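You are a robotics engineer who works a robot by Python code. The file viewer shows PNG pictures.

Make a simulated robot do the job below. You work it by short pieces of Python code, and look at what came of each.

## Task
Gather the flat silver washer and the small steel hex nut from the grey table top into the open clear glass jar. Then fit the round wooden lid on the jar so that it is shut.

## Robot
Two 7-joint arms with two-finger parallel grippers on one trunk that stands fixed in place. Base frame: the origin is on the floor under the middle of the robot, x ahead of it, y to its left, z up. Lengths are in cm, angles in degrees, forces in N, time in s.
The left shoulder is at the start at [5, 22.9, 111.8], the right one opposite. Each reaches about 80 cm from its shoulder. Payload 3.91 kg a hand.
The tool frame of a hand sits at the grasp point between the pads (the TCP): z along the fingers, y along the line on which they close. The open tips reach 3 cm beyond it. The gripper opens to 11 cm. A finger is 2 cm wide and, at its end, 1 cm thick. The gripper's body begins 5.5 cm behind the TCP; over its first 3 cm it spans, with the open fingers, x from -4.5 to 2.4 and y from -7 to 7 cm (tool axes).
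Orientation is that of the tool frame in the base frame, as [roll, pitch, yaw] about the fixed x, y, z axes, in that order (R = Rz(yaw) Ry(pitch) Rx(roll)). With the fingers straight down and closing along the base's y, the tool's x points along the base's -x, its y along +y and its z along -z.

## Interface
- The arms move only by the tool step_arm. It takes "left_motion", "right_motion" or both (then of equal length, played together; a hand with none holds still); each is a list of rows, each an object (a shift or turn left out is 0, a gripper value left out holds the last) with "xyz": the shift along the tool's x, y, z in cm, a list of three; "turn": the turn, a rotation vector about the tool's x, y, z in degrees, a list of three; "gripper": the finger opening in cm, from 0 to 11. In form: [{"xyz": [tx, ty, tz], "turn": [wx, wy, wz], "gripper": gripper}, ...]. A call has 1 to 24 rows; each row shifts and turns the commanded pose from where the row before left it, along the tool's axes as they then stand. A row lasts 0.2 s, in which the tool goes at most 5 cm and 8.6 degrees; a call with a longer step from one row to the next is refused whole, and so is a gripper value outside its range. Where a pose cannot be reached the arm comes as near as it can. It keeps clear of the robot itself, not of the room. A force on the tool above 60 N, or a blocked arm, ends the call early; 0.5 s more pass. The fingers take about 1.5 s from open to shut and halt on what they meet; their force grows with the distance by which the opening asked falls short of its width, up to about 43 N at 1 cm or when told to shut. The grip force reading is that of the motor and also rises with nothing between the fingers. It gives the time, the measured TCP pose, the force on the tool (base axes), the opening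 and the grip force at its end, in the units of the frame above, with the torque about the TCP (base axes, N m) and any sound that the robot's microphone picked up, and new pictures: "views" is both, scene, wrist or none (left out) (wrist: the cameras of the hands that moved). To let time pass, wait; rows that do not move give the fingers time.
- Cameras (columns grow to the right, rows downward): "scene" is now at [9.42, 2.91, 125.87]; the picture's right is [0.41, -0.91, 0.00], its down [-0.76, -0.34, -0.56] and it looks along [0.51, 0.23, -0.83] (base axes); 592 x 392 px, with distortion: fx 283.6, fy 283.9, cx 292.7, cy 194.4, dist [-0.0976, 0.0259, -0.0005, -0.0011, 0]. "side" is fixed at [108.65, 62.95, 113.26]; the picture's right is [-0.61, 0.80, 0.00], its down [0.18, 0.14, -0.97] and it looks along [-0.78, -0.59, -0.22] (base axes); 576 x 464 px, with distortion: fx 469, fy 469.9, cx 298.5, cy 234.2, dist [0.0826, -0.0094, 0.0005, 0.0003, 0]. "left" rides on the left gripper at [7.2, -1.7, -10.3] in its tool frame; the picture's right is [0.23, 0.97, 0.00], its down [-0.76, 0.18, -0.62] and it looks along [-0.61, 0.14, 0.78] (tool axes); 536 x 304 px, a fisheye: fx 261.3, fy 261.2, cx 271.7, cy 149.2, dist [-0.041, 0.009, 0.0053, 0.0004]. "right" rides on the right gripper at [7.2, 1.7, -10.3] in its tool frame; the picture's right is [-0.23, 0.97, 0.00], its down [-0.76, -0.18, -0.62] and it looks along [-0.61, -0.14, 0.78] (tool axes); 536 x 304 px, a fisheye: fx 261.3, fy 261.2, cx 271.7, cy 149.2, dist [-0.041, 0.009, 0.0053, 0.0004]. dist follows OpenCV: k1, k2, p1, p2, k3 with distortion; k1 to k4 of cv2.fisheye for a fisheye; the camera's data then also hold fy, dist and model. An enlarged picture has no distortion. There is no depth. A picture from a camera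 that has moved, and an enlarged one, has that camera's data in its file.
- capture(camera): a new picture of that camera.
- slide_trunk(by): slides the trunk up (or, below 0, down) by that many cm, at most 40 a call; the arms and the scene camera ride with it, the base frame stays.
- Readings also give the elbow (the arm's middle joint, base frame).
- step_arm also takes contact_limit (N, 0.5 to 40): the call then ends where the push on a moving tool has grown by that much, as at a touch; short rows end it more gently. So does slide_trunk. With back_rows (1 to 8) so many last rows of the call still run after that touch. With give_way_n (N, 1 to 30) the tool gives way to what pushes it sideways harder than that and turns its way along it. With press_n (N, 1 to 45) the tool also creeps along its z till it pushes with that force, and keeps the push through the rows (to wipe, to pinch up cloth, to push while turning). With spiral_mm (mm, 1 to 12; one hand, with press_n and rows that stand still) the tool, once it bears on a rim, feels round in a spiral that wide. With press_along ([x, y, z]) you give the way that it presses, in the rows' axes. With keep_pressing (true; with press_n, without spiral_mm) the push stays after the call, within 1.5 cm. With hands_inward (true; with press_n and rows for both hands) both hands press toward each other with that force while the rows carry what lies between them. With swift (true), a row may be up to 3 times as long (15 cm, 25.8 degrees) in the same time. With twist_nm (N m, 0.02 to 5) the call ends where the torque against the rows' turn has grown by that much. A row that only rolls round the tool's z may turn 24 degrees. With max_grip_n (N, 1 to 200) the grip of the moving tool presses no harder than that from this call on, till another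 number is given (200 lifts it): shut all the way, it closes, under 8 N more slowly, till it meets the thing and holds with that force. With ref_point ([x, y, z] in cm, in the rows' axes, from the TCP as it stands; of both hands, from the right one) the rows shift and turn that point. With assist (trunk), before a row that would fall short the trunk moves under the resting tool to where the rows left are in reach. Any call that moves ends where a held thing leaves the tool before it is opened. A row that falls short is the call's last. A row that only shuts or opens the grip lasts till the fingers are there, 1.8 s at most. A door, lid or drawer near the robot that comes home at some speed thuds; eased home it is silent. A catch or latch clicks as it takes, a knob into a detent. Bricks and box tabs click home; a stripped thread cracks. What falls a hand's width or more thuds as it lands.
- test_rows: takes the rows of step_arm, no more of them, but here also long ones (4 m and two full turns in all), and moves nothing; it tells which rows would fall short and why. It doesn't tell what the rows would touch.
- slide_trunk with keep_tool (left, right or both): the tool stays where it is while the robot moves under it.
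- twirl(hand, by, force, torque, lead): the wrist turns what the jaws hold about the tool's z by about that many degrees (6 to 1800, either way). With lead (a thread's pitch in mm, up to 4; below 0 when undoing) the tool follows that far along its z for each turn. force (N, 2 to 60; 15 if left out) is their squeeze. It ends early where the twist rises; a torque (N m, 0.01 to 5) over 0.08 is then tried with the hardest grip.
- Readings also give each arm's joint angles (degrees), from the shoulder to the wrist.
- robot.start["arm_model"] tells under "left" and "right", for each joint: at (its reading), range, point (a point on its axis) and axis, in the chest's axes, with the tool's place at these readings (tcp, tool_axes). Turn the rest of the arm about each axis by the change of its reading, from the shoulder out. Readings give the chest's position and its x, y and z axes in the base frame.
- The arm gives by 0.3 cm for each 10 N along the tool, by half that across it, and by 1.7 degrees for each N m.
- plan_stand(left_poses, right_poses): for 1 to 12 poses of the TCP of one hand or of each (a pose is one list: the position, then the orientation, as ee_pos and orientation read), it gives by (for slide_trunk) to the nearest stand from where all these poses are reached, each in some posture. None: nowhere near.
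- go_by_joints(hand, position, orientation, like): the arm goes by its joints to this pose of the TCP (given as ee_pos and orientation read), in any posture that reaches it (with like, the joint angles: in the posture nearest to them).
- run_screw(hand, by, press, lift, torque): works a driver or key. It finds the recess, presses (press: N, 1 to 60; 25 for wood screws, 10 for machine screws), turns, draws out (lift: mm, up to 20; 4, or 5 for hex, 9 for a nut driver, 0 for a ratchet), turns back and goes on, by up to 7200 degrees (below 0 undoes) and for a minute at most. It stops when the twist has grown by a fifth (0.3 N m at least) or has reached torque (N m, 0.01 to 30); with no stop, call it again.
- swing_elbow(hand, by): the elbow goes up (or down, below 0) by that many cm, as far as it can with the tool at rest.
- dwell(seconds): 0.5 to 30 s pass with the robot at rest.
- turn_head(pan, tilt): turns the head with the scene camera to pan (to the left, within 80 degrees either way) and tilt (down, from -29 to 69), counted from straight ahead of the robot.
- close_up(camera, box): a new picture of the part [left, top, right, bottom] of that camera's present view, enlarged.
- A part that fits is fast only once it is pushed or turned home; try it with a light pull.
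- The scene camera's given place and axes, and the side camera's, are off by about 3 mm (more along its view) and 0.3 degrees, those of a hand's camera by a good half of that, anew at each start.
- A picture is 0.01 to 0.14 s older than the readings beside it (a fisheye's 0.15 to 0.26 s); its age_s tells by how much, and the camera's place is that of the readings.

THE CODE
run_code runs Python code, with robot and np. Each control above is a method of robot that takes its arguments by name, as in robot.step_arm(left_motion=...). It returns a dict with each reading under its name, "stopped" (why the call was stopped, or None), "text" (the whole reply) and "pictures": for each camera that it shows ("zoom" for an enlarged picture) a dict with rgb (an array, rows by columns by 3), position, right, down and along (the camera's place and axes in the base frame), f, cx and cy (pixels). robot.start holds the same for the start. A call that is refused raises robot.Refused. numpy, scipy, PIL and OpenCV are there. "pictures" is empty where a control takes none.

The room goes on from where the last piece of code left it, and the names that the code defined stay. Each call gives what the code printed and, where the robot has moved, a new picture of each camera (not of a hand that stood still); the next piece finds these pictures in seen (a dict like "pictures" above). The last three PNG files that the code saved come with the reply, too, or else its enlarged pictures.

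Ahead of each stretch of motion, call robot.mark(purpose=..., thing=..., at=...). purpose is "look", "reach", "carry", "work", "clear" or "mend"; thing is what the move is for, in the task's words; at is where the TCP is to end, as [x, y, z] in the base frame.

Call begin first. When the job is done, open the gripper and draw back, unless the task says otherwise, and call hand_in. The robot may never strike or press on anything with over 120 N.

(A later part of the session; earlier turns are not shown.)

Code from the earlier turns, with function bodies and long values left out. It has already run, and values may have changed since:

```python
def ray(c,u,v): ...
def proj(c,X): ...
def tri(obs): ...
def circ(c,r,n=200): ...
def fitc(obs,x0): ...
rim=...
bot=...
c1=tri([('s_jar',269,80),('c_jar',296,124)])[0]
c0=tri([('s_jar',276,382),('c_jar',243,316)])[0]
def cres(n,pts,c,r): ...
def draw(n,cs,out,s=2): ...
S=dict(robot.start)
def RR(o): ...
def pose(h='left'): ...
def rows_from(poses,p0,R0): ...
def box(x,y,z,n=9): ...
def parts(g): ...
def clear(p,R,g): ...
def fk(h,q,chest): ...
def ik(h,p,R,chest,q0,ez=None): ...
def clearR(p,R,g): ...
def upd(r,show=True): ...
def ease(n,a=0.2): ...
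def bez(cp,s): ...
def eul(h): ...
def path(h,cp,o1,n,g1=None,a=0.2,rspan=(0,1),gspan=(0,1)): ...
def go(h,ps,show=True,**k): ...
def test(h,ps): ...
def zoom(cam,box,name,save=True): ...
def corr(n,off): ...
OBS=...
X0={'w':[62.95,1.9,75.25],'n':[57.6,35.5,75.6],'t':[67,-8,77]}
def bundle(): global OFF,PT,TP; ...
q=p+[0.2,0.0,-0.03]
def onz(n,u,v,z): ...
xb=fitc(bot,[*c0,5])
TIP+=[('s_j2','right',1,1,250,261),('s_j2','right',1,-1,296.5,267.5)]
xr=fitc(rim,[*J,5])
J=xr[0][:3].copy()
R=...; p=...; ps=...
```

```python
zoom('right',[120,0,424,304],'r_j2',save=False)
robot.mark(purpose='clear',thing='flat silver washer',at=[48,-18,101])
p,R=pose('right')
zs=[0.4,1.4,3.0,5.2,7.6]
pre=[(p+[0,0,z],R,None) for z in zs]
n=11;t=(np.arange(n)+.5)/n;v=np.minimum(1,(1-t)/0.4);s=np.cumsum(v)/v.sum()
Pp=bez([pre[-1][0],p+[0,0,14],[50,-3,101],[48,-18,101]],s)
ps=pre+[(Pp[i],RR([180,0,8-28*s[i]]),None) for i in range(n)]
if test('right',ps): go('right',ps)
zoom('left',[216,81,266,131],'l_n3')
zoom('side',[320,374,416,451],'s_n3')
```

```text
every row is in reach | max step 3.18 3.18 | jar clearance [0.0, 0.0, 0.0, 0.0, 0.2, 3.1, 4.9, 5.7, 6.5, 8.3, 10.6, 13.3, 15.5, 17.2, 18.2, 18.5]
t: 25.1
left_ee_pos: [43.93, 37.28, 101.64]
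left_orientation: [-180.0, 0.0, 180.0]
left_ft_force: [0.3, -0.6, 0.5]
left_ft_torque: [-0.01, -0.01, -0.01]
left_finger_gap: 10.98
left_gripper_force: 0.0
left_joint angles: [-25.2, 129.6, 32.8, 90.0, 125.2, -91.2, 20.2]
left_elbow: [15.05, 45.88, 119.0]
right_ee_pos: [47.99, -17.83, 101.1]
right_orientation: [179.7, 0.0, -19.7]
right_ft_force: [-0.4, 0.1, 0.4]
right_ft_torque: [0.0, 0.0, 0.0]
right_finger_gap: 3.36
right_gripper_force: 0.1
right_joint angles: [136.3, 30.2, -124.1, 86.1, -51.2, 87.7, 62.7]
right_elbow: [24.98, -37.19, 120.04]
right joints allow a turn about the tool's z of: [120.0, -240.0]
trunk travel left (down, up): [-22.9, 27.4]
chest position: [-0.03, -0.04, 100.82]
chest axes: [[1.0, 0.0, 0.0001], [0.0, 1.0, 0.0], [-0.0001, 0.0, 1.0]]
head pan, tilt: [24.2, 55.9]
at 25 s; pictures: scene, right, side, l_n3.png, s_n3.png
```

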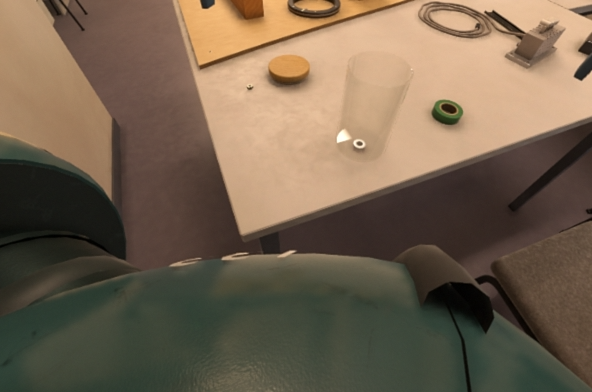

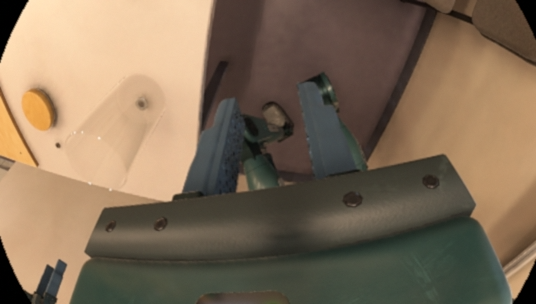

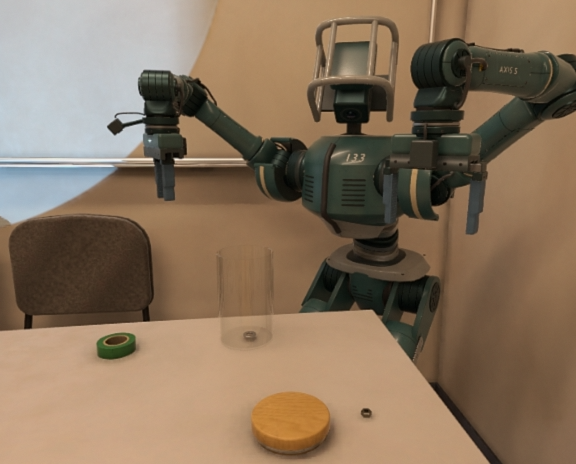

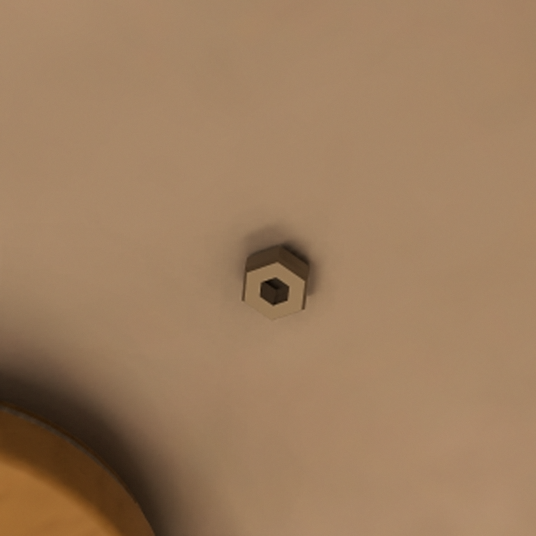

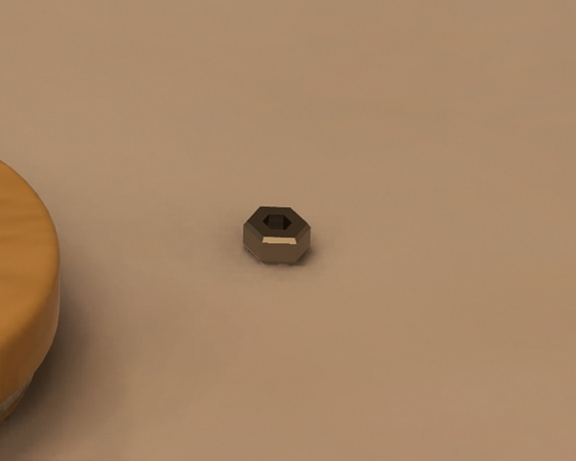

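```python
OBS['n']+=[('l_n3',274,291),('s_n3',277,222)]
bundle()
V=np.array([onz('l_n3',u,v,PT['n'][2]) for u,v in[(277,262),(304,280),(301,309),(271,320),(244,301),(247,273)]])
c=V.mean(0);print(c,np.degrees(np.arctan2(*(V-c)[:,1::-1].T)),np.linalg.norm(V-c,axis=1))
ch=np.array(S['chest position']);q0=np.array(S['left_joint angles'])
for tgt in([57.8,35.6,92],[57.8,35.6,86]):
  for ez in(108,114):
    q1,e=ik('left',np.array(tgt),RR([180,0,190]),ch,np.array([120,25,-120,50,140,-80,0.]),ez=ez)
    print(tgt,q1,round(e,2))
    print(np.array([np.r_[fk('left',q0+(q1-q0)*s,ch)[0],fk('left',q0+(q1-q0)*s,ch)[2][3]] for s in np.linspace(0,1,9)]).round(0))
t=robot.test_rows(left_motion=rows_from([(np.array([57.8,35.6,90]),RR([180,0,190]),4),(np.array([57.8,35.6,78.1]),RR([180,0,190]),4)],*pose('left')));print(t['text'])
```

```text
[[-0.08  0.06  0.16 -0.1   0.04  0.01]
 [-0.1  -0.23 -0.13  0.15 -0.02  0.13]
 [ 0.07 -0.15  0.11 -0.12  0.02 -0.09]
 [ 0.12  0.    0.22 -0.3  -0.05  0.09]] [0.94 0.09 2.81] {'w': array([63.21,  2.  , 75.27]), 'n': array([57.84, 35.61, 75.74]), 't': array([67.22, -7.93, 77.05]), 'wh': array([50.27,  6.97, 94.2 ])} 
res [ 0.3  0.4 -0.1  0.3 -0.3  1.  -0.6  0.3  1.2 -0.2 -1.1  0.7  0.4  0.4
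 -0.1 -0.1  0.2 -0.3 -0.1  1.   0.5 -0.8 -0.1 -0.4 -0.  -0.1 -0.   0.1
  0.1 -0.5  0.1  0.7  0.5 -0.3  0.9 -0.  -0.2 -0.3 -0.2 -0.3  1.2 -0.4
  0.2  0.  -0.8 -0.3 -0.5  0.  -0.5 -0.   0.2  0.4 -0.2 -0.8 -0.6 -0.3
 -0.4  0.3  0.2 -0.1 -0.  -0.6  0.2 -0.5  0.5  0.5 -0.4  0.4]
[57.86 35.62 75.74] [-176.13  125.24   64.49    3.84  -56.49 -115.44] [0.68 0.68 0.68 0.69 0.68 0.67]
[57.8, 35.6, 92] [ 108.22   41.12 -105.04   58.03  103.07  -94.82   25.66] 0.0
[[ 44.  37. 101.  15.  46. 119.]
 [ 41.  48. 101.   9.  50. 116.]
 [ 37.  55.  97.   6.  52. 110.]
 [ 37.  56.  91.   6.  54. 104.]
 [ 40.  54.  85.   9.  54.  99.]
 [ 44.  48.  81.  14.  52.  97.]
 [ 50.  42.  82.  20.  50.  97.]
 [ 54.  38.  85.  26.  46. 101.]
 [ 58.  36.  92.  29.  42. 108.]]
[57.8, 35.6, 92] [ 123.02   33.55 -140.1    58.03  129.05  -81.87   19.35] 0.0
[[ 44.  37. 101.  15.  46. 119.]
 [ 40.  48. 100.   9.  50. 115.]
 [ 37.  54.  94.   5.  53. 109.]
 [ 38.  53.  86.   6.  54. 102.]
 [ 41.  48.  80.  10.  53.  98.]
 [ 46.  40.  78.  17.  51.  96.]
 [ 50.  35.  79.  23.  48.  99.]
 [ 54.  33.  83.  27.  44. 106.]
 [ 58.  36.  92.  28.  39. 114.]]
[57.8, 35.6, 86] [ 109.28   40.78 -119.54   61.37  110.82  -82.87   25.51] 0.0
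[[ 44.  37. 101.  15.  46. 119.]
 [ 41.  48. 101.   9.  50. 116.]
 [ 38.  54.  95.   6.  52. 110.]
 [ 37.  55.  88.   6.  54. 104.]
 [ 40.  52.  81.   9.  54.  99.]
 [ 44.  46.  78.  14.  52.  96.]
 [ 49.  40.  77.  20.  50.  97.]
 [ 54.  36.  80.  26.  46. 101.]
 [ 58.  36.  86.  29.  42. 108.]]
[57.8, 35.6, 86] [ 120.2    32.5  -147.     61.38  132.95  -72.31   18.81] 0.0
[[ 44.  37. 101.  15.  46. 119.]
 [ 40.  48.  99.   9.  50. 115.]
 [ 37.  53.  92.   5.  53. 109.]
 [ 38.  52.  84.   6.  54. 102.]
 [ 41.  46.  78.  10.  53.  97.]
 [ 45.  38.  74.  17.  51.  96.]
 [ 49.  33.  74.  23.  48.  98.]
 [ 53.  32.  78.  28.  43. 105.]
 [ 58.  36.  86.  29.  39. 113.]]
left hand would fall short: row 2 (row 2: joint 1, 2 at its end (1 is at the shoulder); short by 1.9 cm and 0.0 degrees; another posture of the arm reaches the last pose; with assist the robot looks for a place from which the rows are in reach)
at 25 s; pictures: scene, side
```

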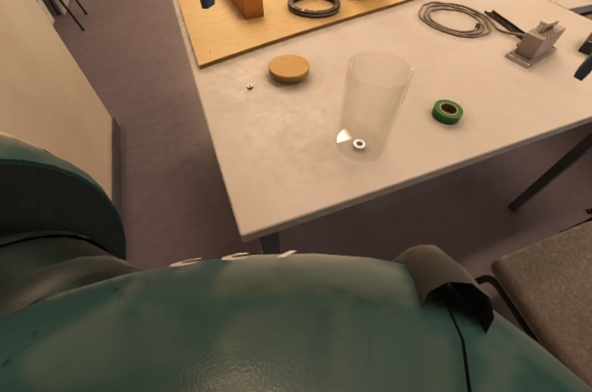

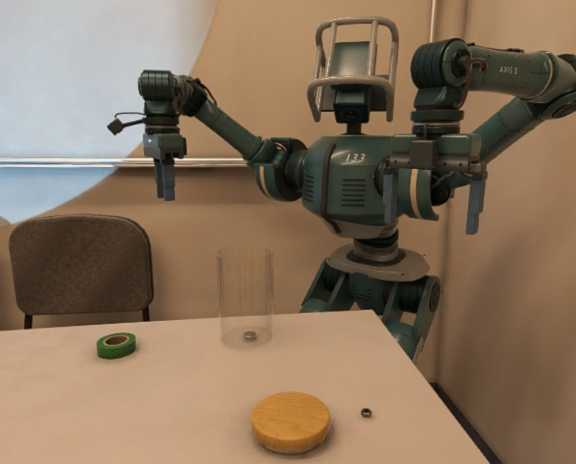

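```python
N=np.r_[PT['n'][:2],75.05];oN=[180,0,184.3];RN=RR(oN)
tgt=np.array([N[0],N[1],95.0]);p0=pose('left')[0];best=None
for ez in(98,100,102,104,106,108,110):
    q1,e=ik('left',tgt,RN,ch,np.array([100,40,-80,50,100,-100,20.]),ez=ez)
    T=np.array([fk('left',q0+(q1-q0)*s,ch)[0] for s in np.linspace(0,1,30)])
    d=tgt-p0;u=np.clip((T-p0)@d/(d@d),0,1);dev=np.linalg.norm(T-p0-u[:,None]*d,axis=1).max()
    print(ez,q1,round(e,2),'low',T[:,2].min().round(1),'dev',dev.round(1),'ymin',T[:,1].min().round(1))
    if ez==104:best=q1
robot.mark(purpose='reach',thing='small steel hex nut',at=[float(N[0]),float(N[1]),78.15])
try:
    upd(robot.go_by_joints(hand='left',position=tgt.tolist(),orientation=[180,0,-175.7],like=best.tolist()))
except robot.Refused as e: print('refused',e)
```

```text
98 [  90.09   37.21  -59.05   55.04   71.06 -115.     17.91] 0.01 low 84.6 dev 25.0 ymin 35.6
100 [  90.11   37.21  -59.08   55.02   71.08 -115.     17.9 ] 0.01 low 84.6 dev 25.0 ymin 35.6
102 [  90.45   37.35  -59.88   55.     71.72 -114.71   18.01] 0.0 low 84.6 dev 24.9 ymin 35.6
104 [  95.89   39.24  -72.42   55.     81.27 -110.03   19.22] 0.0 low 84.1 dev 24.5 ymin 35.6
106 [ 101.53   40.12  -84.7    55.     89.99 -105.47   19.59] 0.0 low 83.5 dev 24.1 ymin 35.6
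108 [ 107.19   40.07  -96.85   55.01   98.35 -101.01   19.26] 0.0 low 82.7 dev 23.8 ymin 35.6
110 [ 112.71   39.09 -108.93   55.01  106.68  -96.62   18.27] 0.0 low 81.8 dev 23.6 ymin 35.6
t: 29.6
left_ee_pos: [57.85, 35.47, 95.07]
left_orientation: [-180.0, -0.1, -175.7]
left_ft_force: [-0.3, -0.4, 0.6]
left_ft_torque: [-0.01, -0.01, 0.0]
left_finger_gap: 10.98
left_gripper_force: 0.0
left_joint angles: [95.0, 39.0, -70.6, 55.1, 80.0, -110.8, 19.2]
left_elbow: [30.1, 40.88, 103.95]
right_ee_pos: [48.0, -17.84, 101.09]
right_orientation: [179.7, -0.1, -19.7]
right_ft_force: [0.2, -0.5, 0.3]
right_ft_torque: [0.01, 0.01, 0.03]
right_finger_gap: 3.36
right_gripper_force: 0.1
right_joint angles: [136.3, 30.1, -124.1, 86.0, -51.2, 87.8, 62.6]
right_elbow: [24.58, -37.08, 120.16]
trunk travel left (down, up): [-22.9, 27.4]
chest position: [-0.02, 0.07, 100.8]
chest axes: [[1.0, 0.0, 0.0001], [0.0, 1.0, -0.0001], [-0.0001, 0.0001, 1.0]]
head pan, tilt: [24.2, 55.9]
at 30 s; pictures: scene, left, side
```

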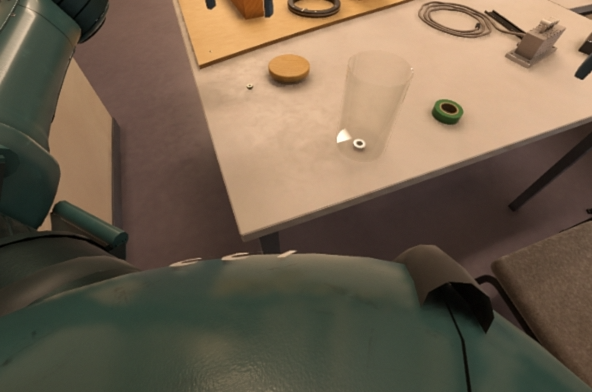

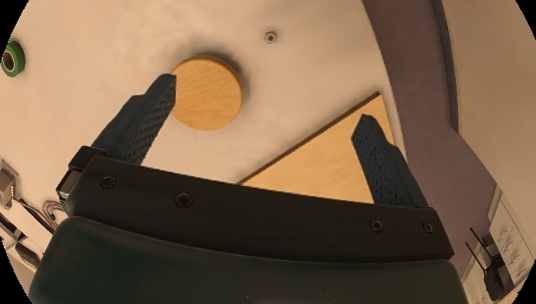

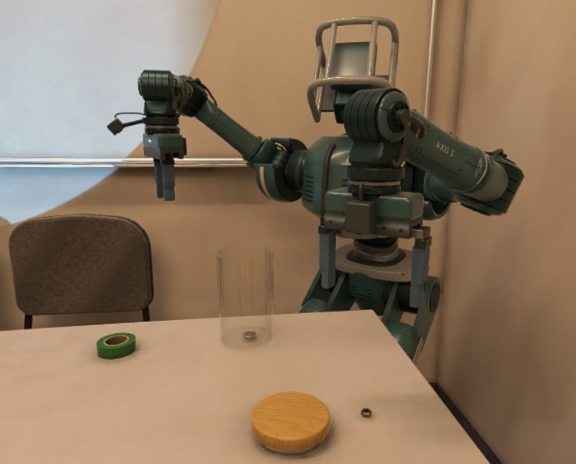

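```python
zoom('left',[160,15,290,145],'l_n4')
ps=path('left',[[N[0],N[1],79.5]],oN,10,3.0,a=0.35,gspan=(0,0.75))
if test('left',ps): r=go('left',ps,show=False)
def brief(h,r): print(r['stopped'],*[(k,S.get(h+'_'+k)) for k in('ee_pos','orientation','ft_force','ft_torque','finger_gap','gripper_force','joint angles')],r.get(h+'_mean force'),[l for l in r['text'].split('\n') if not l.startswith(('left_','right_','chest','head','trunk'))])
brief('left',r)
zoom('left',[205,55,335,185],'l_n5')
zoom('side',[320,360,416,437],'s_n5')
print(proj(corr('l_n4',OFF),PT['n']),proj(corr('l_n5',OFF),PT['n']))
```

```text
every row is in reach | max step 2.37 0.02 | jar clearance [17.5, 17.7, 18.0, 17.3, 17.0, 17.0, 17.0, 17.0, 17.0, 17.0]
None ('ee_pos', [57.8, 35.8, 79.31]) ('orientation', [179.9, -0.1, -175.8]) ('ft_force', [-0.3, 0.5, 0.1]) ('ft_torque', [-0.01, 0.01, -0.01]) ('finger_gap', 3.0) ('gripper_force', 0.0) ('joint angles', [78.3, 42.6, -72.4, 61.1, 77.8, -94.4, 20.9]) None ['t: 32.1', "left joints allow a turn about the tool's z of: [190.0, -150.0]"]
[[460.77 146.38]] [[256.87 210.46]]
at 32 s; pictures: scene, left, side, l_n4.png, l_n5.png, s_n5.png
```

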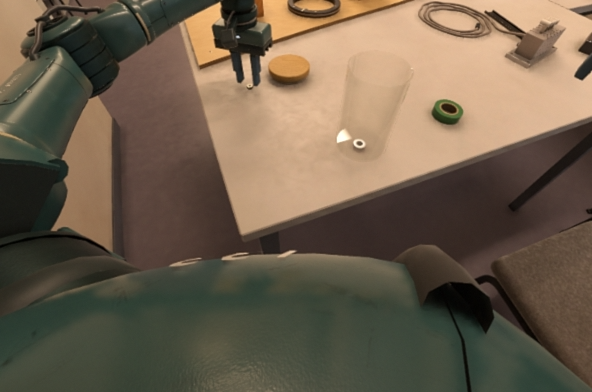

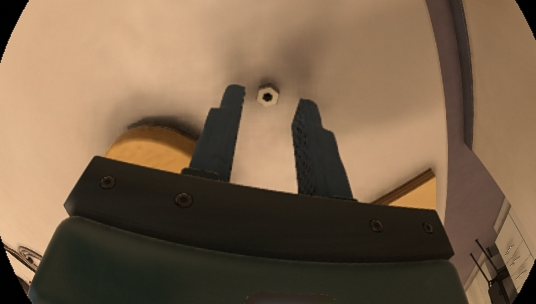

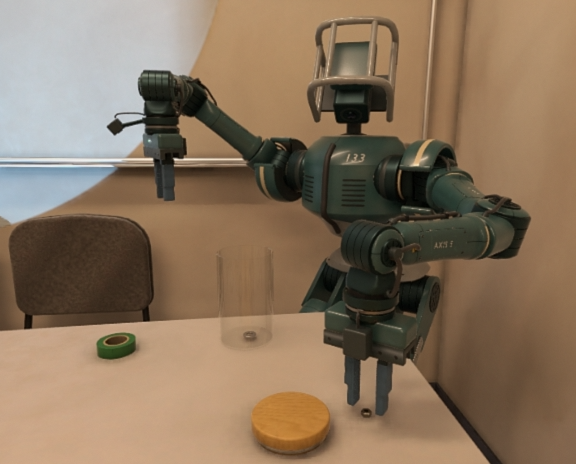

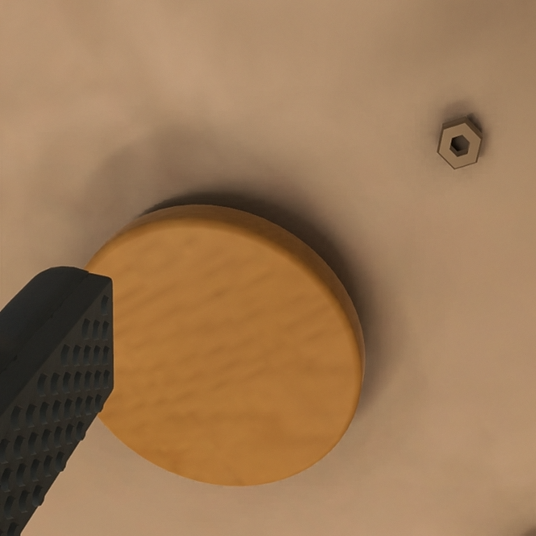

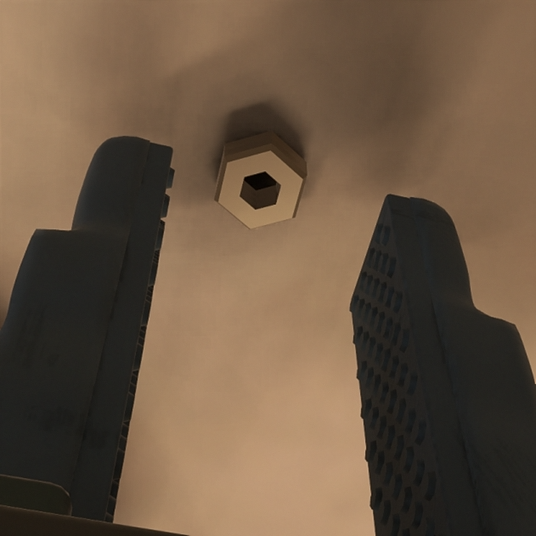

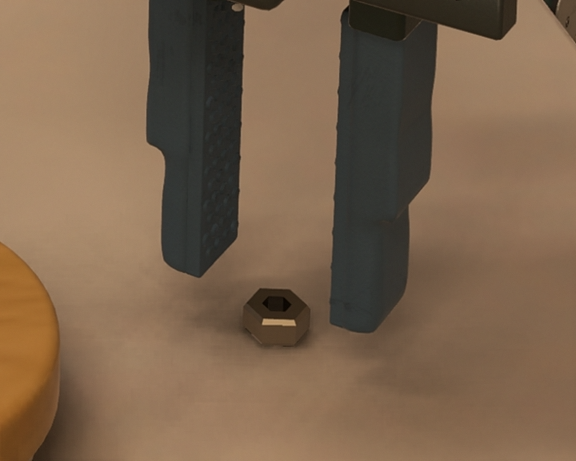

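```python
zoom('left',[205,55,335,185],'l_n5b')
print(proj(corr('l_n5b',OFF),PT['n']),onz('l_n5',260,191,PT['n'][2]))
ps=path('left',[[N[0]-0.05,N[1],78.13]],oN,4,None,a=0.3)
r=go('left',ps,show=False,contact_limit=4);brief('left',r)
p,R=pose('left')
r=go('left',[(p,R,0),(p,R,0)],show=False,max_grip_n=15);brief('left',r)
zoom('left',[205,55,335,185],'l_n6')
zoom('side',[320,360,416,437],'s_n6')
```

```text
[[256.87 210.46]] [57.5  35.56 75.74]
None ('ee_pos', [57.86, 35.62, 78.12]) ('orientation', [-179.9, 0.3, -175.8]) ('ft_force', [0.7, -0.6, 0.2]) ('ft_torque', [0.01, 0.01, -0.02]) ('finger_gap', 3.0) ('gripper_force', 0.0) ('joint angles', [76.8, 43.0, -72.3, 62.1, 77.5, -92.6, 21.5]) None ['t: 33.2', "left joints allow a turn about the tool's z of: [190.0, -150.0]"]
None ('ee_pos', [57.86, 35.61, 78.12]) ('orientation', [-179.9, 0.4, -175.8]) ('ft_force', [-0.2, 0.5, 0.3]) ('ft_torque', [-0.02, 0.02, -0.03]) ('finger_gap', 1.36) ('gripper_force', 13.2) ('joint angles', [76.8, 43.0, -72.3, 62.1, 77.5, -92.6, 21.5]) [-0.2, 0.06, 0.01] ['t: 35.1', "left joints allow a turn about the tool's z of: [190.0, -150.0]"]
at 35 s; pictures: scene, left, side, l_n5b.png, l_n6.png, s_n6.png
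```

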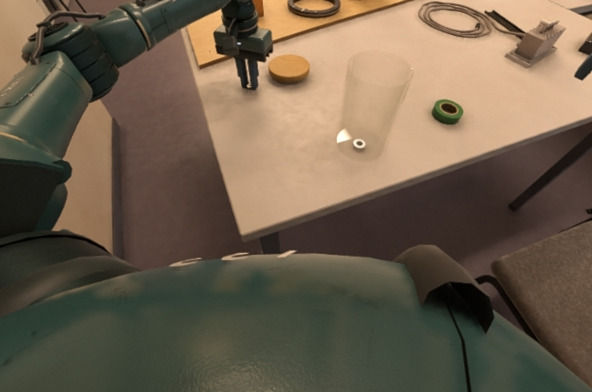

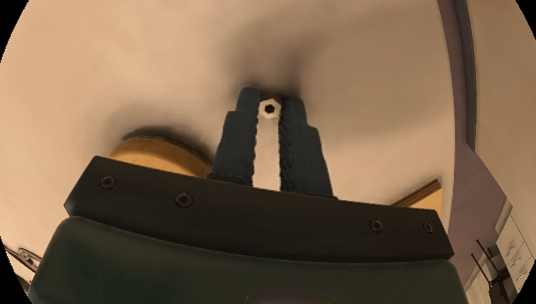

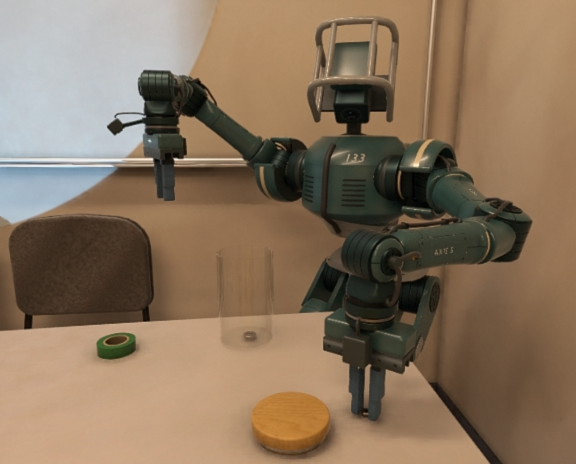

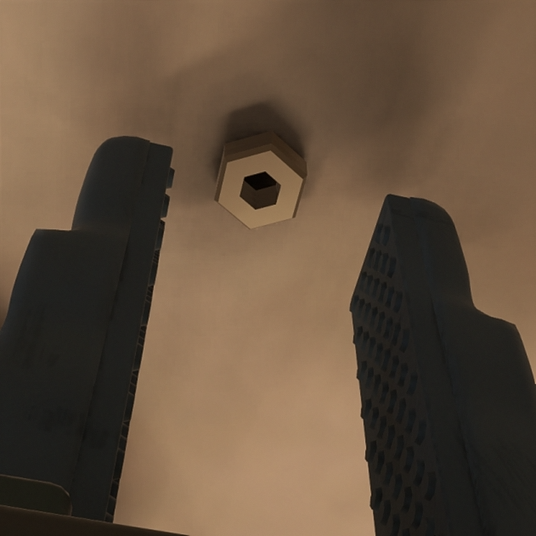

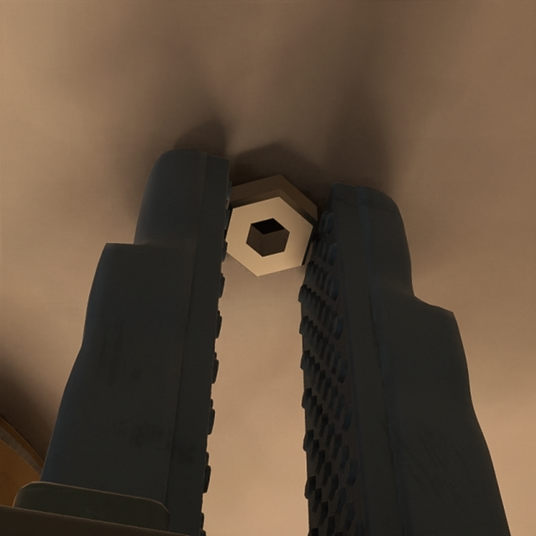

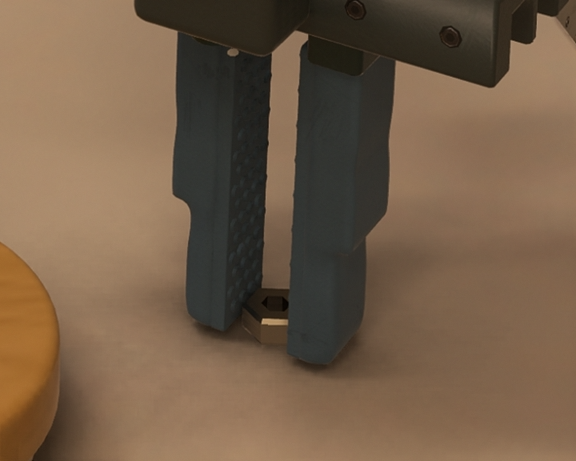

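```python
D=np.array([J[0]+1.0,J[1],J[2]-4.6])
robot.mark(purpose='carry',thing='small steel hex nut',at=D.tolist())
p,R=pose('left')
ps=path('left',[p+[0,0,14],[56,28,100],[52.5,12,99.5],[D[0],D[1],97.0]],[180,0,175],20,a=0.3,rspan=(0.15,1))
if test('left',ps): r=go('left',ps,show=False);brief('left',r)
zoom('left',[150,0,390,240],'l_j')
zoom('side',[185,170,305,290],'s_j4')
zoom('scene',[330,20,430,110],'c_j4')
```

```text
every row is in reach | max step 2.96 0.77 | jar clearance [17.0, 17.0, 17.0, 16.8, 16.4, 15.6, 14.7, 13.8, 13.0, 12.4, 11.0, 8.5, 6.2, 4.4, 3.8, 3.5, 3.2, 2.8, 2.6, 2.5]
stopped in row 10 (left hand): the held thing left the tool; the commanded pose is now the measured one ('ee_pos', [56.18, 27.07, 95.42]) ('orientation', [180.0, -0.1, -179.0]) ('ft_force', [-0.4, 0.5, -0.6]) ('ft_torque', [0.03, -0.02, -0.01]) ('finger_gap', 0.0) ('gripper_force', 15.1) ('joint angles', [99.7, 37.2, -80.5, 67.2, 91.4, -107.2, 31.9]) None ['t: 37.6', "left joints allow a turn about the tool's z of: [200.0, -140.0]", 'heard: thud', 'stopped in row 10 (left hand): the held thing left the tool; the commanded pose is now the measured one']
at 38 s; pictures: scene, left, side, l_j.png, s_j4.png, c_j4.png
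```

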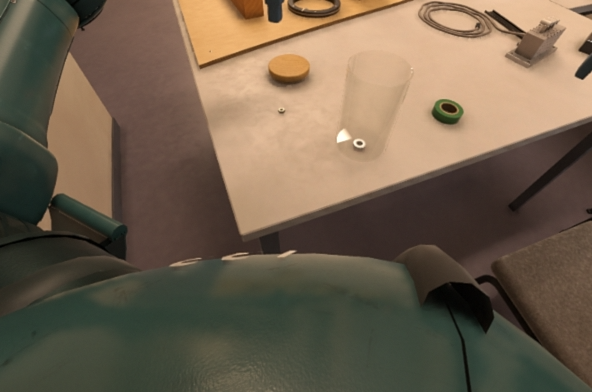

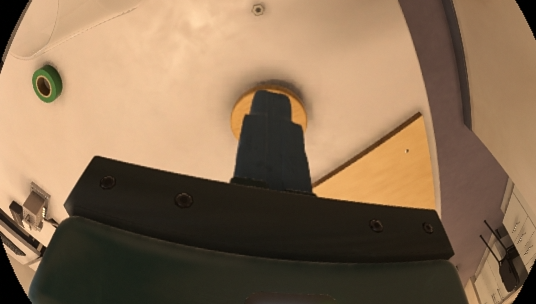

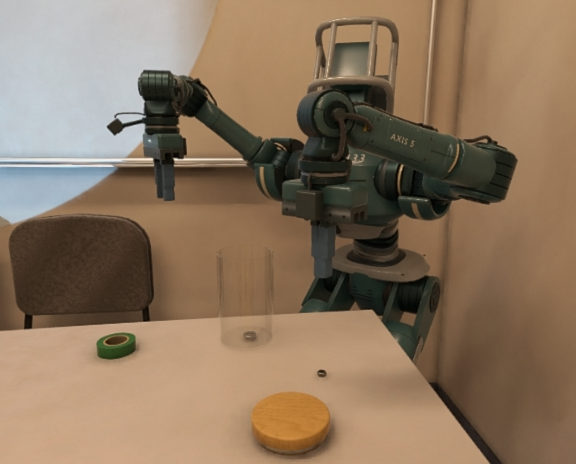

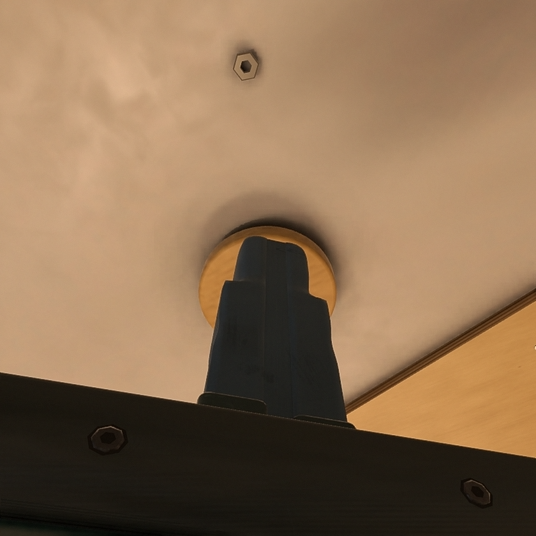

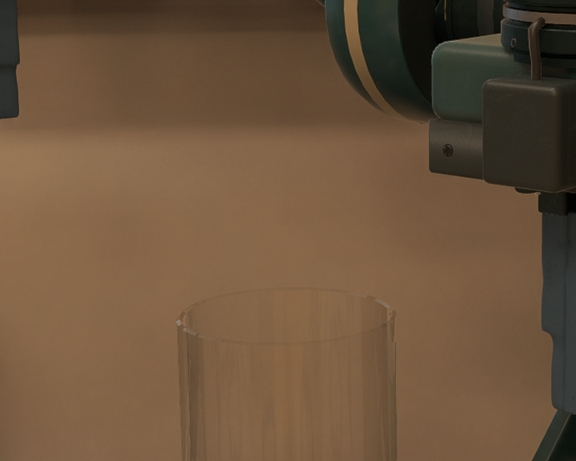

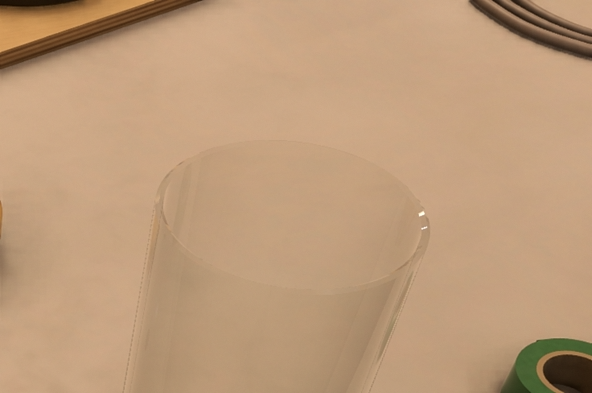

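```python
zoom('left',[228,0,288,50],'l_m')
zoom('side',[274,335,370,412],'s_m')
zoom('scene',[232,60,330,126],'c_m')
```

```text
at 38 s; pictures: l_m.png, s_m.png, c_m.png
```

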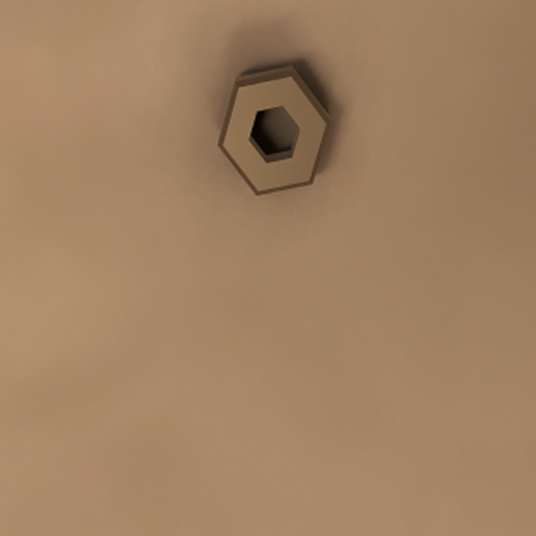

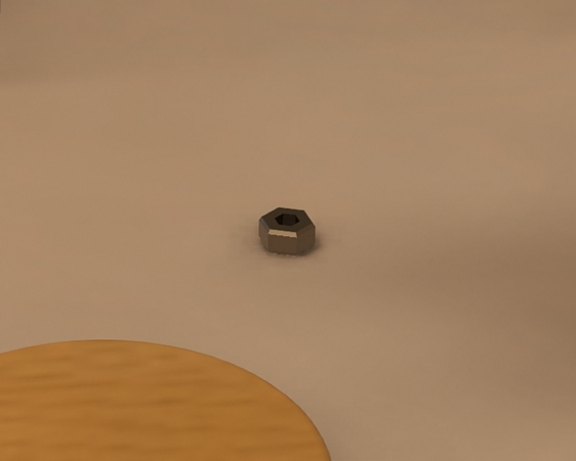

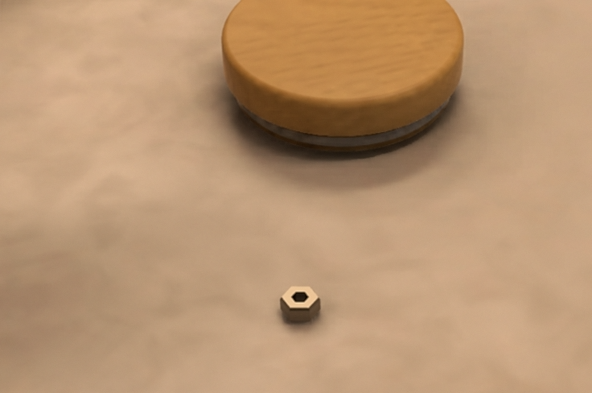

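```python
OBS['m']=[('l_m',274.5,134),('s_m',287,219.5),('c_m',300,297)];X0['m']=[52,25,75.7]
OBS['n']+=[('l_n4',459.5,145.5),('l_n5',260,191)]
TIP+=[('s_n5','left',-1,-1,201,277),('s_n5','left',1,-1,237,236),('s_n5','left',-1,1,330,323),('l_n5','left',1,-1,173,148),('l_n5','left',1,1,387,194),('l_n5','left',-1,1,350,305)]
OBS['nh']=[('l_n6',268,237),('s_n6',274,303)];X0['nh']=[57.6,35.6,75.7]
bundle()
V=np.array([onz('l_m',u,v,PT['m'][2]) for u,v in[(291,77),(326,123),(310,181),(258,190),(223,144),(239,86)]])
c=V.mean(0);print(c,np.degrees(np.arctan2(*(V-c)[:,1::-1].T)),np.linalg.norm(V-c,axis=1))
```

```text
[[ 0.01  0.    0.13 -0.15 -0.03 -0.07]
 [ 0.   -0.3  -0.11  0.03 -0.09  0.13]
 [ 0.1  -0.02 -0.    0.13  0.12 -0.08]
 [ 0.13 -0.01  0.27 -0.26 -0.07  0.08]] [0.96 0.09 2.85] {'w': array([63.19,  1.98, 75.18]), 'n': array([57.71, 35.65, 75.67]), 't': array([67.14, -7.92, 77.  ]), 'wh': array([50.28,  6.96, 94.17]), 'm': array([53.02, 25.01, 75.68]), 'nh': array([57.7 , 35.52, 75.66])} 
res [ 0.4  0.6 -0.1  0.4 -0.1  2.  -0.8  0.2  1.4  0.2 -0.9  0.8  0.5  0.6
  0.3  0.1 -0.8  0.1 -0.6  0.9  0.1 -1.8 -0.5 -1.3  0.4  0.2  0.5 -0.7
 -0.7  2.5 -0.1  0.2 -0.  -0.2  0.1  0.4  0.7 -0.3  0.8  0.1 -0.4 -0.4
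  1.7 -0.7 -1.3  0.1  1.5 -0.4  0.1 -0.  -0.1 -0.  -0.4 -0.6  1.  -0.7
  0.1  0.3 -0.9 -0.3 -0.5 -0.  -0.3 -0.1  0.4 -0.8 -0.1 -1.7 -0.7 -0.6
 -0.5  0.6  0.1 -0.3  0.1 -0.8 -0.1 -0.6  0.5  0.7 -0.5  0.6 -0.1 -0.3
  0.3 -0.1  0.3 -0.3 -0.3  0.9 -0.4  1.  -0.  -0.3]
[53.08 24.92 75.68] [ 173.92  114.61   54.11   -6.42  -66.32 -126.47] [0.67 0.68 0.7  0.68 0.69 0.69]
at 38 s; pictures: none, as the robot has not moved
```

```python
M=np.r_[(PT['m'][:2]+c[:2])/2,75.0];oM=[180,0,174.0]
robot.mark(purpose='mend',thing='small steel hex nut',at=[float(M[0]),float(M[1]),78.0])
ps=path('left',[[M[0],M[1],90],[M[0],M[1],85],[M[0],M[1],78.9]],oM,11,3.0,a=0.35,gspan=(0,0.6),rspan=(0,0.8))
if test('left',ps): r=go('left',ps,show=False);brief('left',r)
zoom('left',[225,65,315,155],'l_m2')
zoom('side',[274,325,370,402],'s_m2')
zoom('scene',[232,60,330,126],'c_m2')
```

```text
every row is in reach | max step 2.41 1.22 | jar clearance [12.3, 11.5, 10.1, 8.4, 7.0, 6.2, 6.1, 6.1, 6.1, 6.1, 6.1]
None ('ee_pos', [52.92, 24.95, 78.92]) ('orientation', [179.9, 0.2, 174.0]) ('ft_force', [-0.5, 0.6, -0.8]) ('ft_torque', [0.0, 0.01, 0.0]) ('finger_gap', 3.11) ('gripper_force', 0.1) ('joint angles', [82.7, 43.5, -84.3, 84.0, 84.6, -90.1, 34.3]) None ['t: 40.3', "left joints allow a turn about the tool's z of: [200.0, -140.0]"]
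at 40 s; pictures: scene, left, side, l_m2.png, s_m2.png, c_m2.png
```

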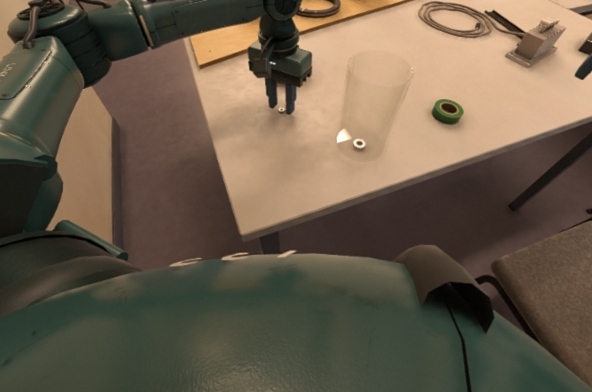

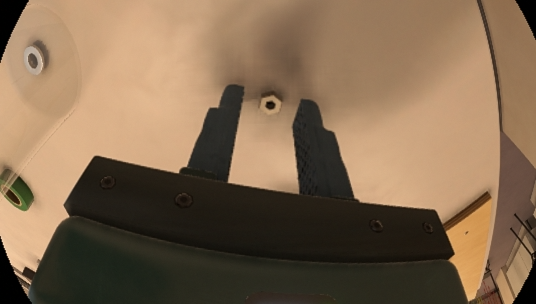

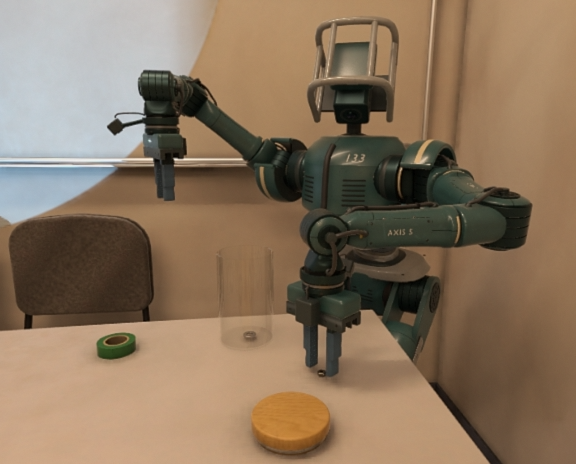

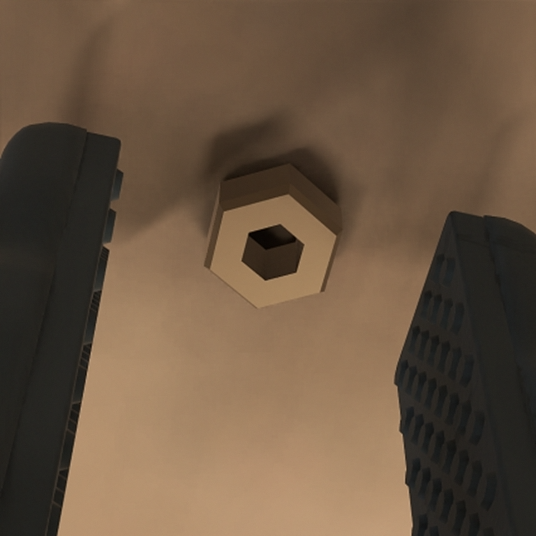

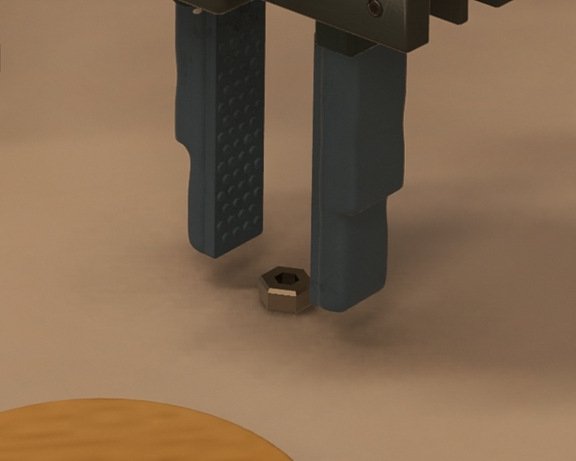

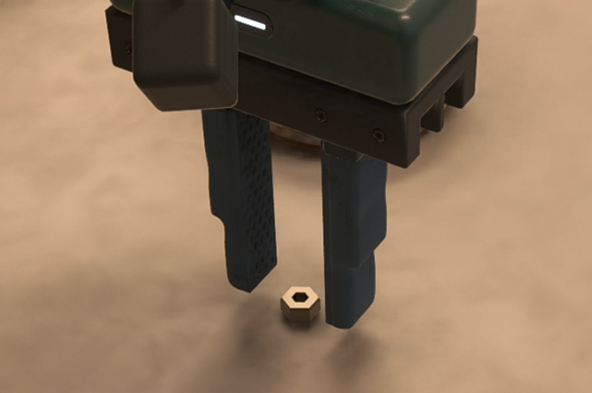

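```python
OBS['m']+=[('l_m2',272.5,252)]
TIP+=[('s_m2','left',-1,-1,215,258),('s_m2','left',1,-1,262,234),('s_m2','left',-1,1,311,303),('c_m2','left',1,1,249,293),('c_m2','left',-1,1,276,264),('c_m2','left',1,-1,326,321)]
bundle()
p,R=pose('left')
V=np.array([onz('l_m2',u,v,PT['m'][2]) for u,v in[(287,194),(336,236),(320,292),(259,308),(210,268),(224,211)]]);c=V.mean(0)
print(c,np.degrees(np.arctan2(*(V-c)[:,1::-1].T)))
M=np.r_[(PT['m'][:2]+c[:2])/2,75.0]
ps=[(np.r_[p[:2]+(M-p)[:2]*min(1,(i+1)/2),z],RR(oM),None) for i,z in enumerate(np.r_[78.65,78.4,78.25,np.arange(78.15,77.5,-0.07)])]
r=go('left',ps,show=False,contact_limit=2.5);brief('left',r)
p,R=pose('left')
r=go('left',[(p,R,0),(p,R,0)],show=False,max_grip_n=22);brief('left',r)
zoom('left',[225,65,315,155],'l_m3')
zoom('side',[274,325,370,402],'s_m3')
zoom('scene',[232,60,330,126],'c_m3')
```

```text
[[ 0.04  0.07  0.19 -0.09 -0.07 -0.09]
 [ 0.06 -0.4  -0.05  0.01 -0.11  0.18]
 [ 0.09  0.   -0.03  0.14  0.11 -0.08]
 [ 0.13 -0.01  0.26 -0.27 -0.07  0.08]] [0.96 0.09 2.85] {'w': array([63.19,  1.98, 75.21]), 'n': array([57.71, 35.63, 75.7 ]), 't': array([67.13, -7.92, 77.04]), 'wh': array([50.29,  6.94, 94.19]), 'm': array([52.99, 25.  , 75.67]), 'nh': array([57.7 , 35.51, 75.69])} 
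res [ 0.4  0.6 -0.2  0.5  0.1  2.1 -0.8  0.3  1.5  0.2 -0.9  0.9  0.5  0.6
  0.4  0.2 -1.4  0.5 -0.7  1.   0.  -1.7 -0.5 -1.2  0.5  0.2  0.4 -0.6
 -0.9  2.6 -0.1  0.2  0.  -0.2  0.1  0.4  0.9 -0.4  0.9 -0.1 -0.7 -0.4
  1.8 -1.4 -0.9  0.3  0.7  0.6 -0.5  1.5 -0.   0.   0.   0.  -0.5 -0.6
  1.  -0.7  0.   0.2 -0.8 -0.2 -0.5  0.1 -0.2 -0.   0.6 -0.9  0.2 -2.
 -0.7 -0.6 -0.5  0.5  0.1 -0.1  0.1 -0.6 -0.  -0.4  0.7  0.8 -0.2  0.7
  0.   0.1  0.5  0.3  0.6  0.1 -0.3  0.7 -0.2  0.8  0.1 -0.6 -0.8 -0.6
 -0.6 -1.1 -0.9 -0.8  0.6 -0.7  0.7 -0.9  0.4  0.1]
[52.9  25.02 75.67] [ 174.92  113.42   53.83   -5.11  -67.03 -126.5 ]
stopped in row 9 (left hand): the force on the tool changed by as much as was asked; the commanded pose now lies on the row's line, as far along as the tool got ('ee_pos', [52.95, 24.96, 78.04]) ('orientation', [-179.9, -0.4, 174.1]) ('ft_force', [-0.1, 1.2, -0.4]) ('ft_torque', [0.02, 0.0, 0.0]) ('finger_gap', 3.11) ('gripper_force', 0.6) ('joint angles', [81.8, 43.2, -84.4, 83.3, 84.4, -89.5, 33.8]) None ['t: 42.6', "left joints allow a turn about the tool's z of: [200.0, -140.0]", "stopped in row 9 (left hand): the force on the tool changed by as much as was asked; the commanded pose now lies on the row's line, as far along as the tool got"]
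None ('ee_pos', [52.95, 24.97, 78.04]) ('orientation', [-180.0, -0.4, 174.1]) ('ft_force', [-0.6, -0.2, 0.3]) ('ft_torque', [0.04, 0.0, 0.02]) ('finger_gap', 1.34) ('gripper_force', 21.9) ('joint angles', [81.8, 43.3, -84.4, 83.3, 84.4, -89.5, 33.8]) [-0.12, 0.13, 0.04] ['t: 44.2', "left joints allow a turn about the tool's z of: [200.0, -140.0]"]
at 44 s; pictures: scene, left, side, l_m3.png, s_m3.png, c_m3.png
```

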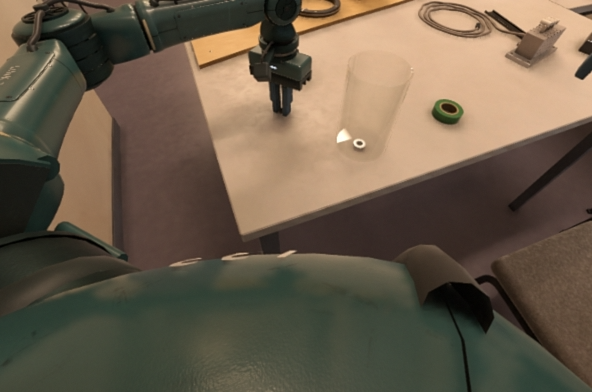

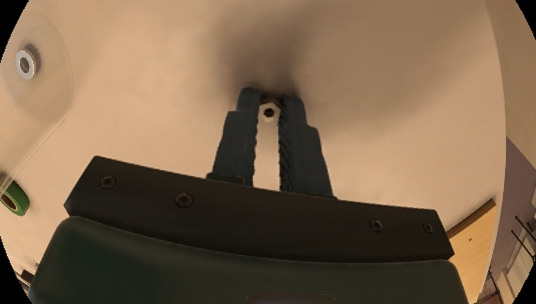

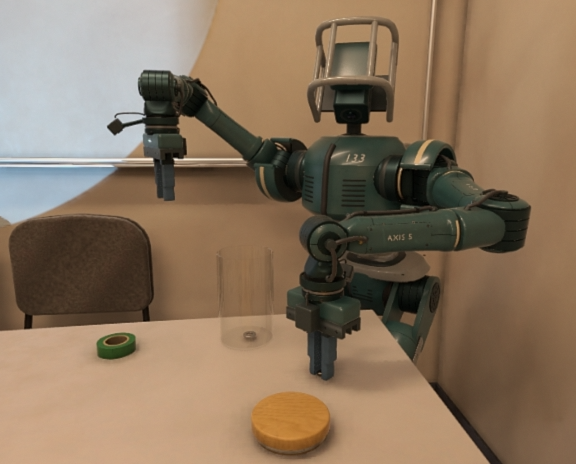

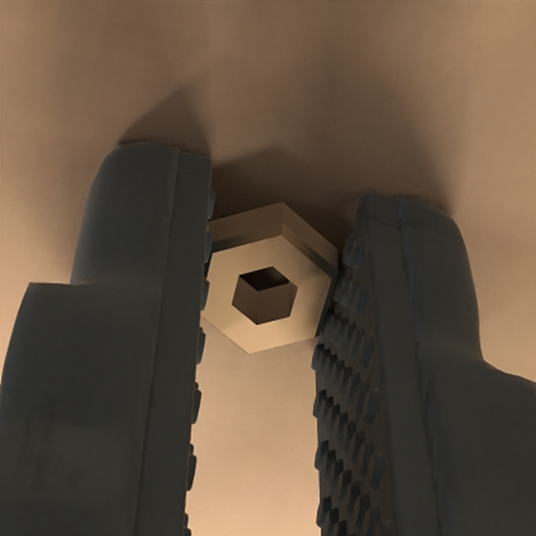

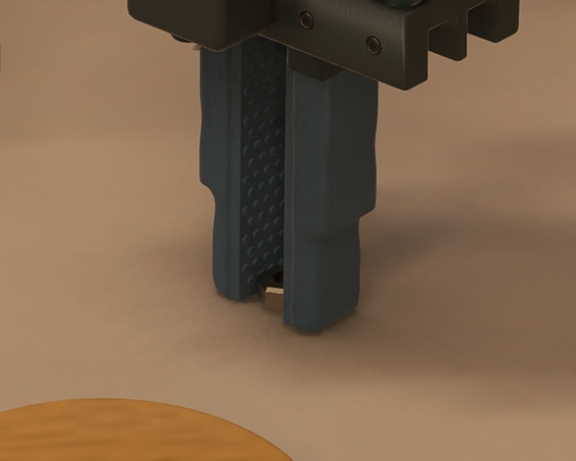

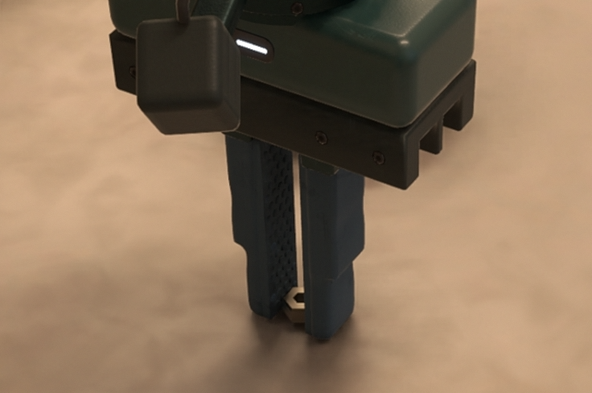

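```python
robot.mark(purpose='carry',thing='small steel hex nut',at=D.tolist())
p,R=pose('left')
ps=path('left',[p+[0,0,3.5]],oM,6,a=0.4)
r=go('left',ps,show=False);brief('left',r)
zoom('left',[225,65,315,155],'l_m4')
zoom('side',[274,305,370,382],'s_m4')
```

```text
None ('ee_pos', [52.99, 25.13, 81.45]) ('orientation', [179.9, 0.1, 173.9]) ('ft_force', [0.6, -0.4, -0.2]) ('ft_torque', [-0.01, 0.02, 0.0]) ('finger_gap', 1.34) ('gripper_force', 20.9) ('joint angles', [84.7, 43.7, -82.6, 84.2, 85.7, -93.3, 34.2]) None ['t: 45.7', "left joints allow a turn about the tool's z of: [200.0, -140.0]"]
at 46 s; pictures: scene, left, side, l_m4.png, s_m4.png
```

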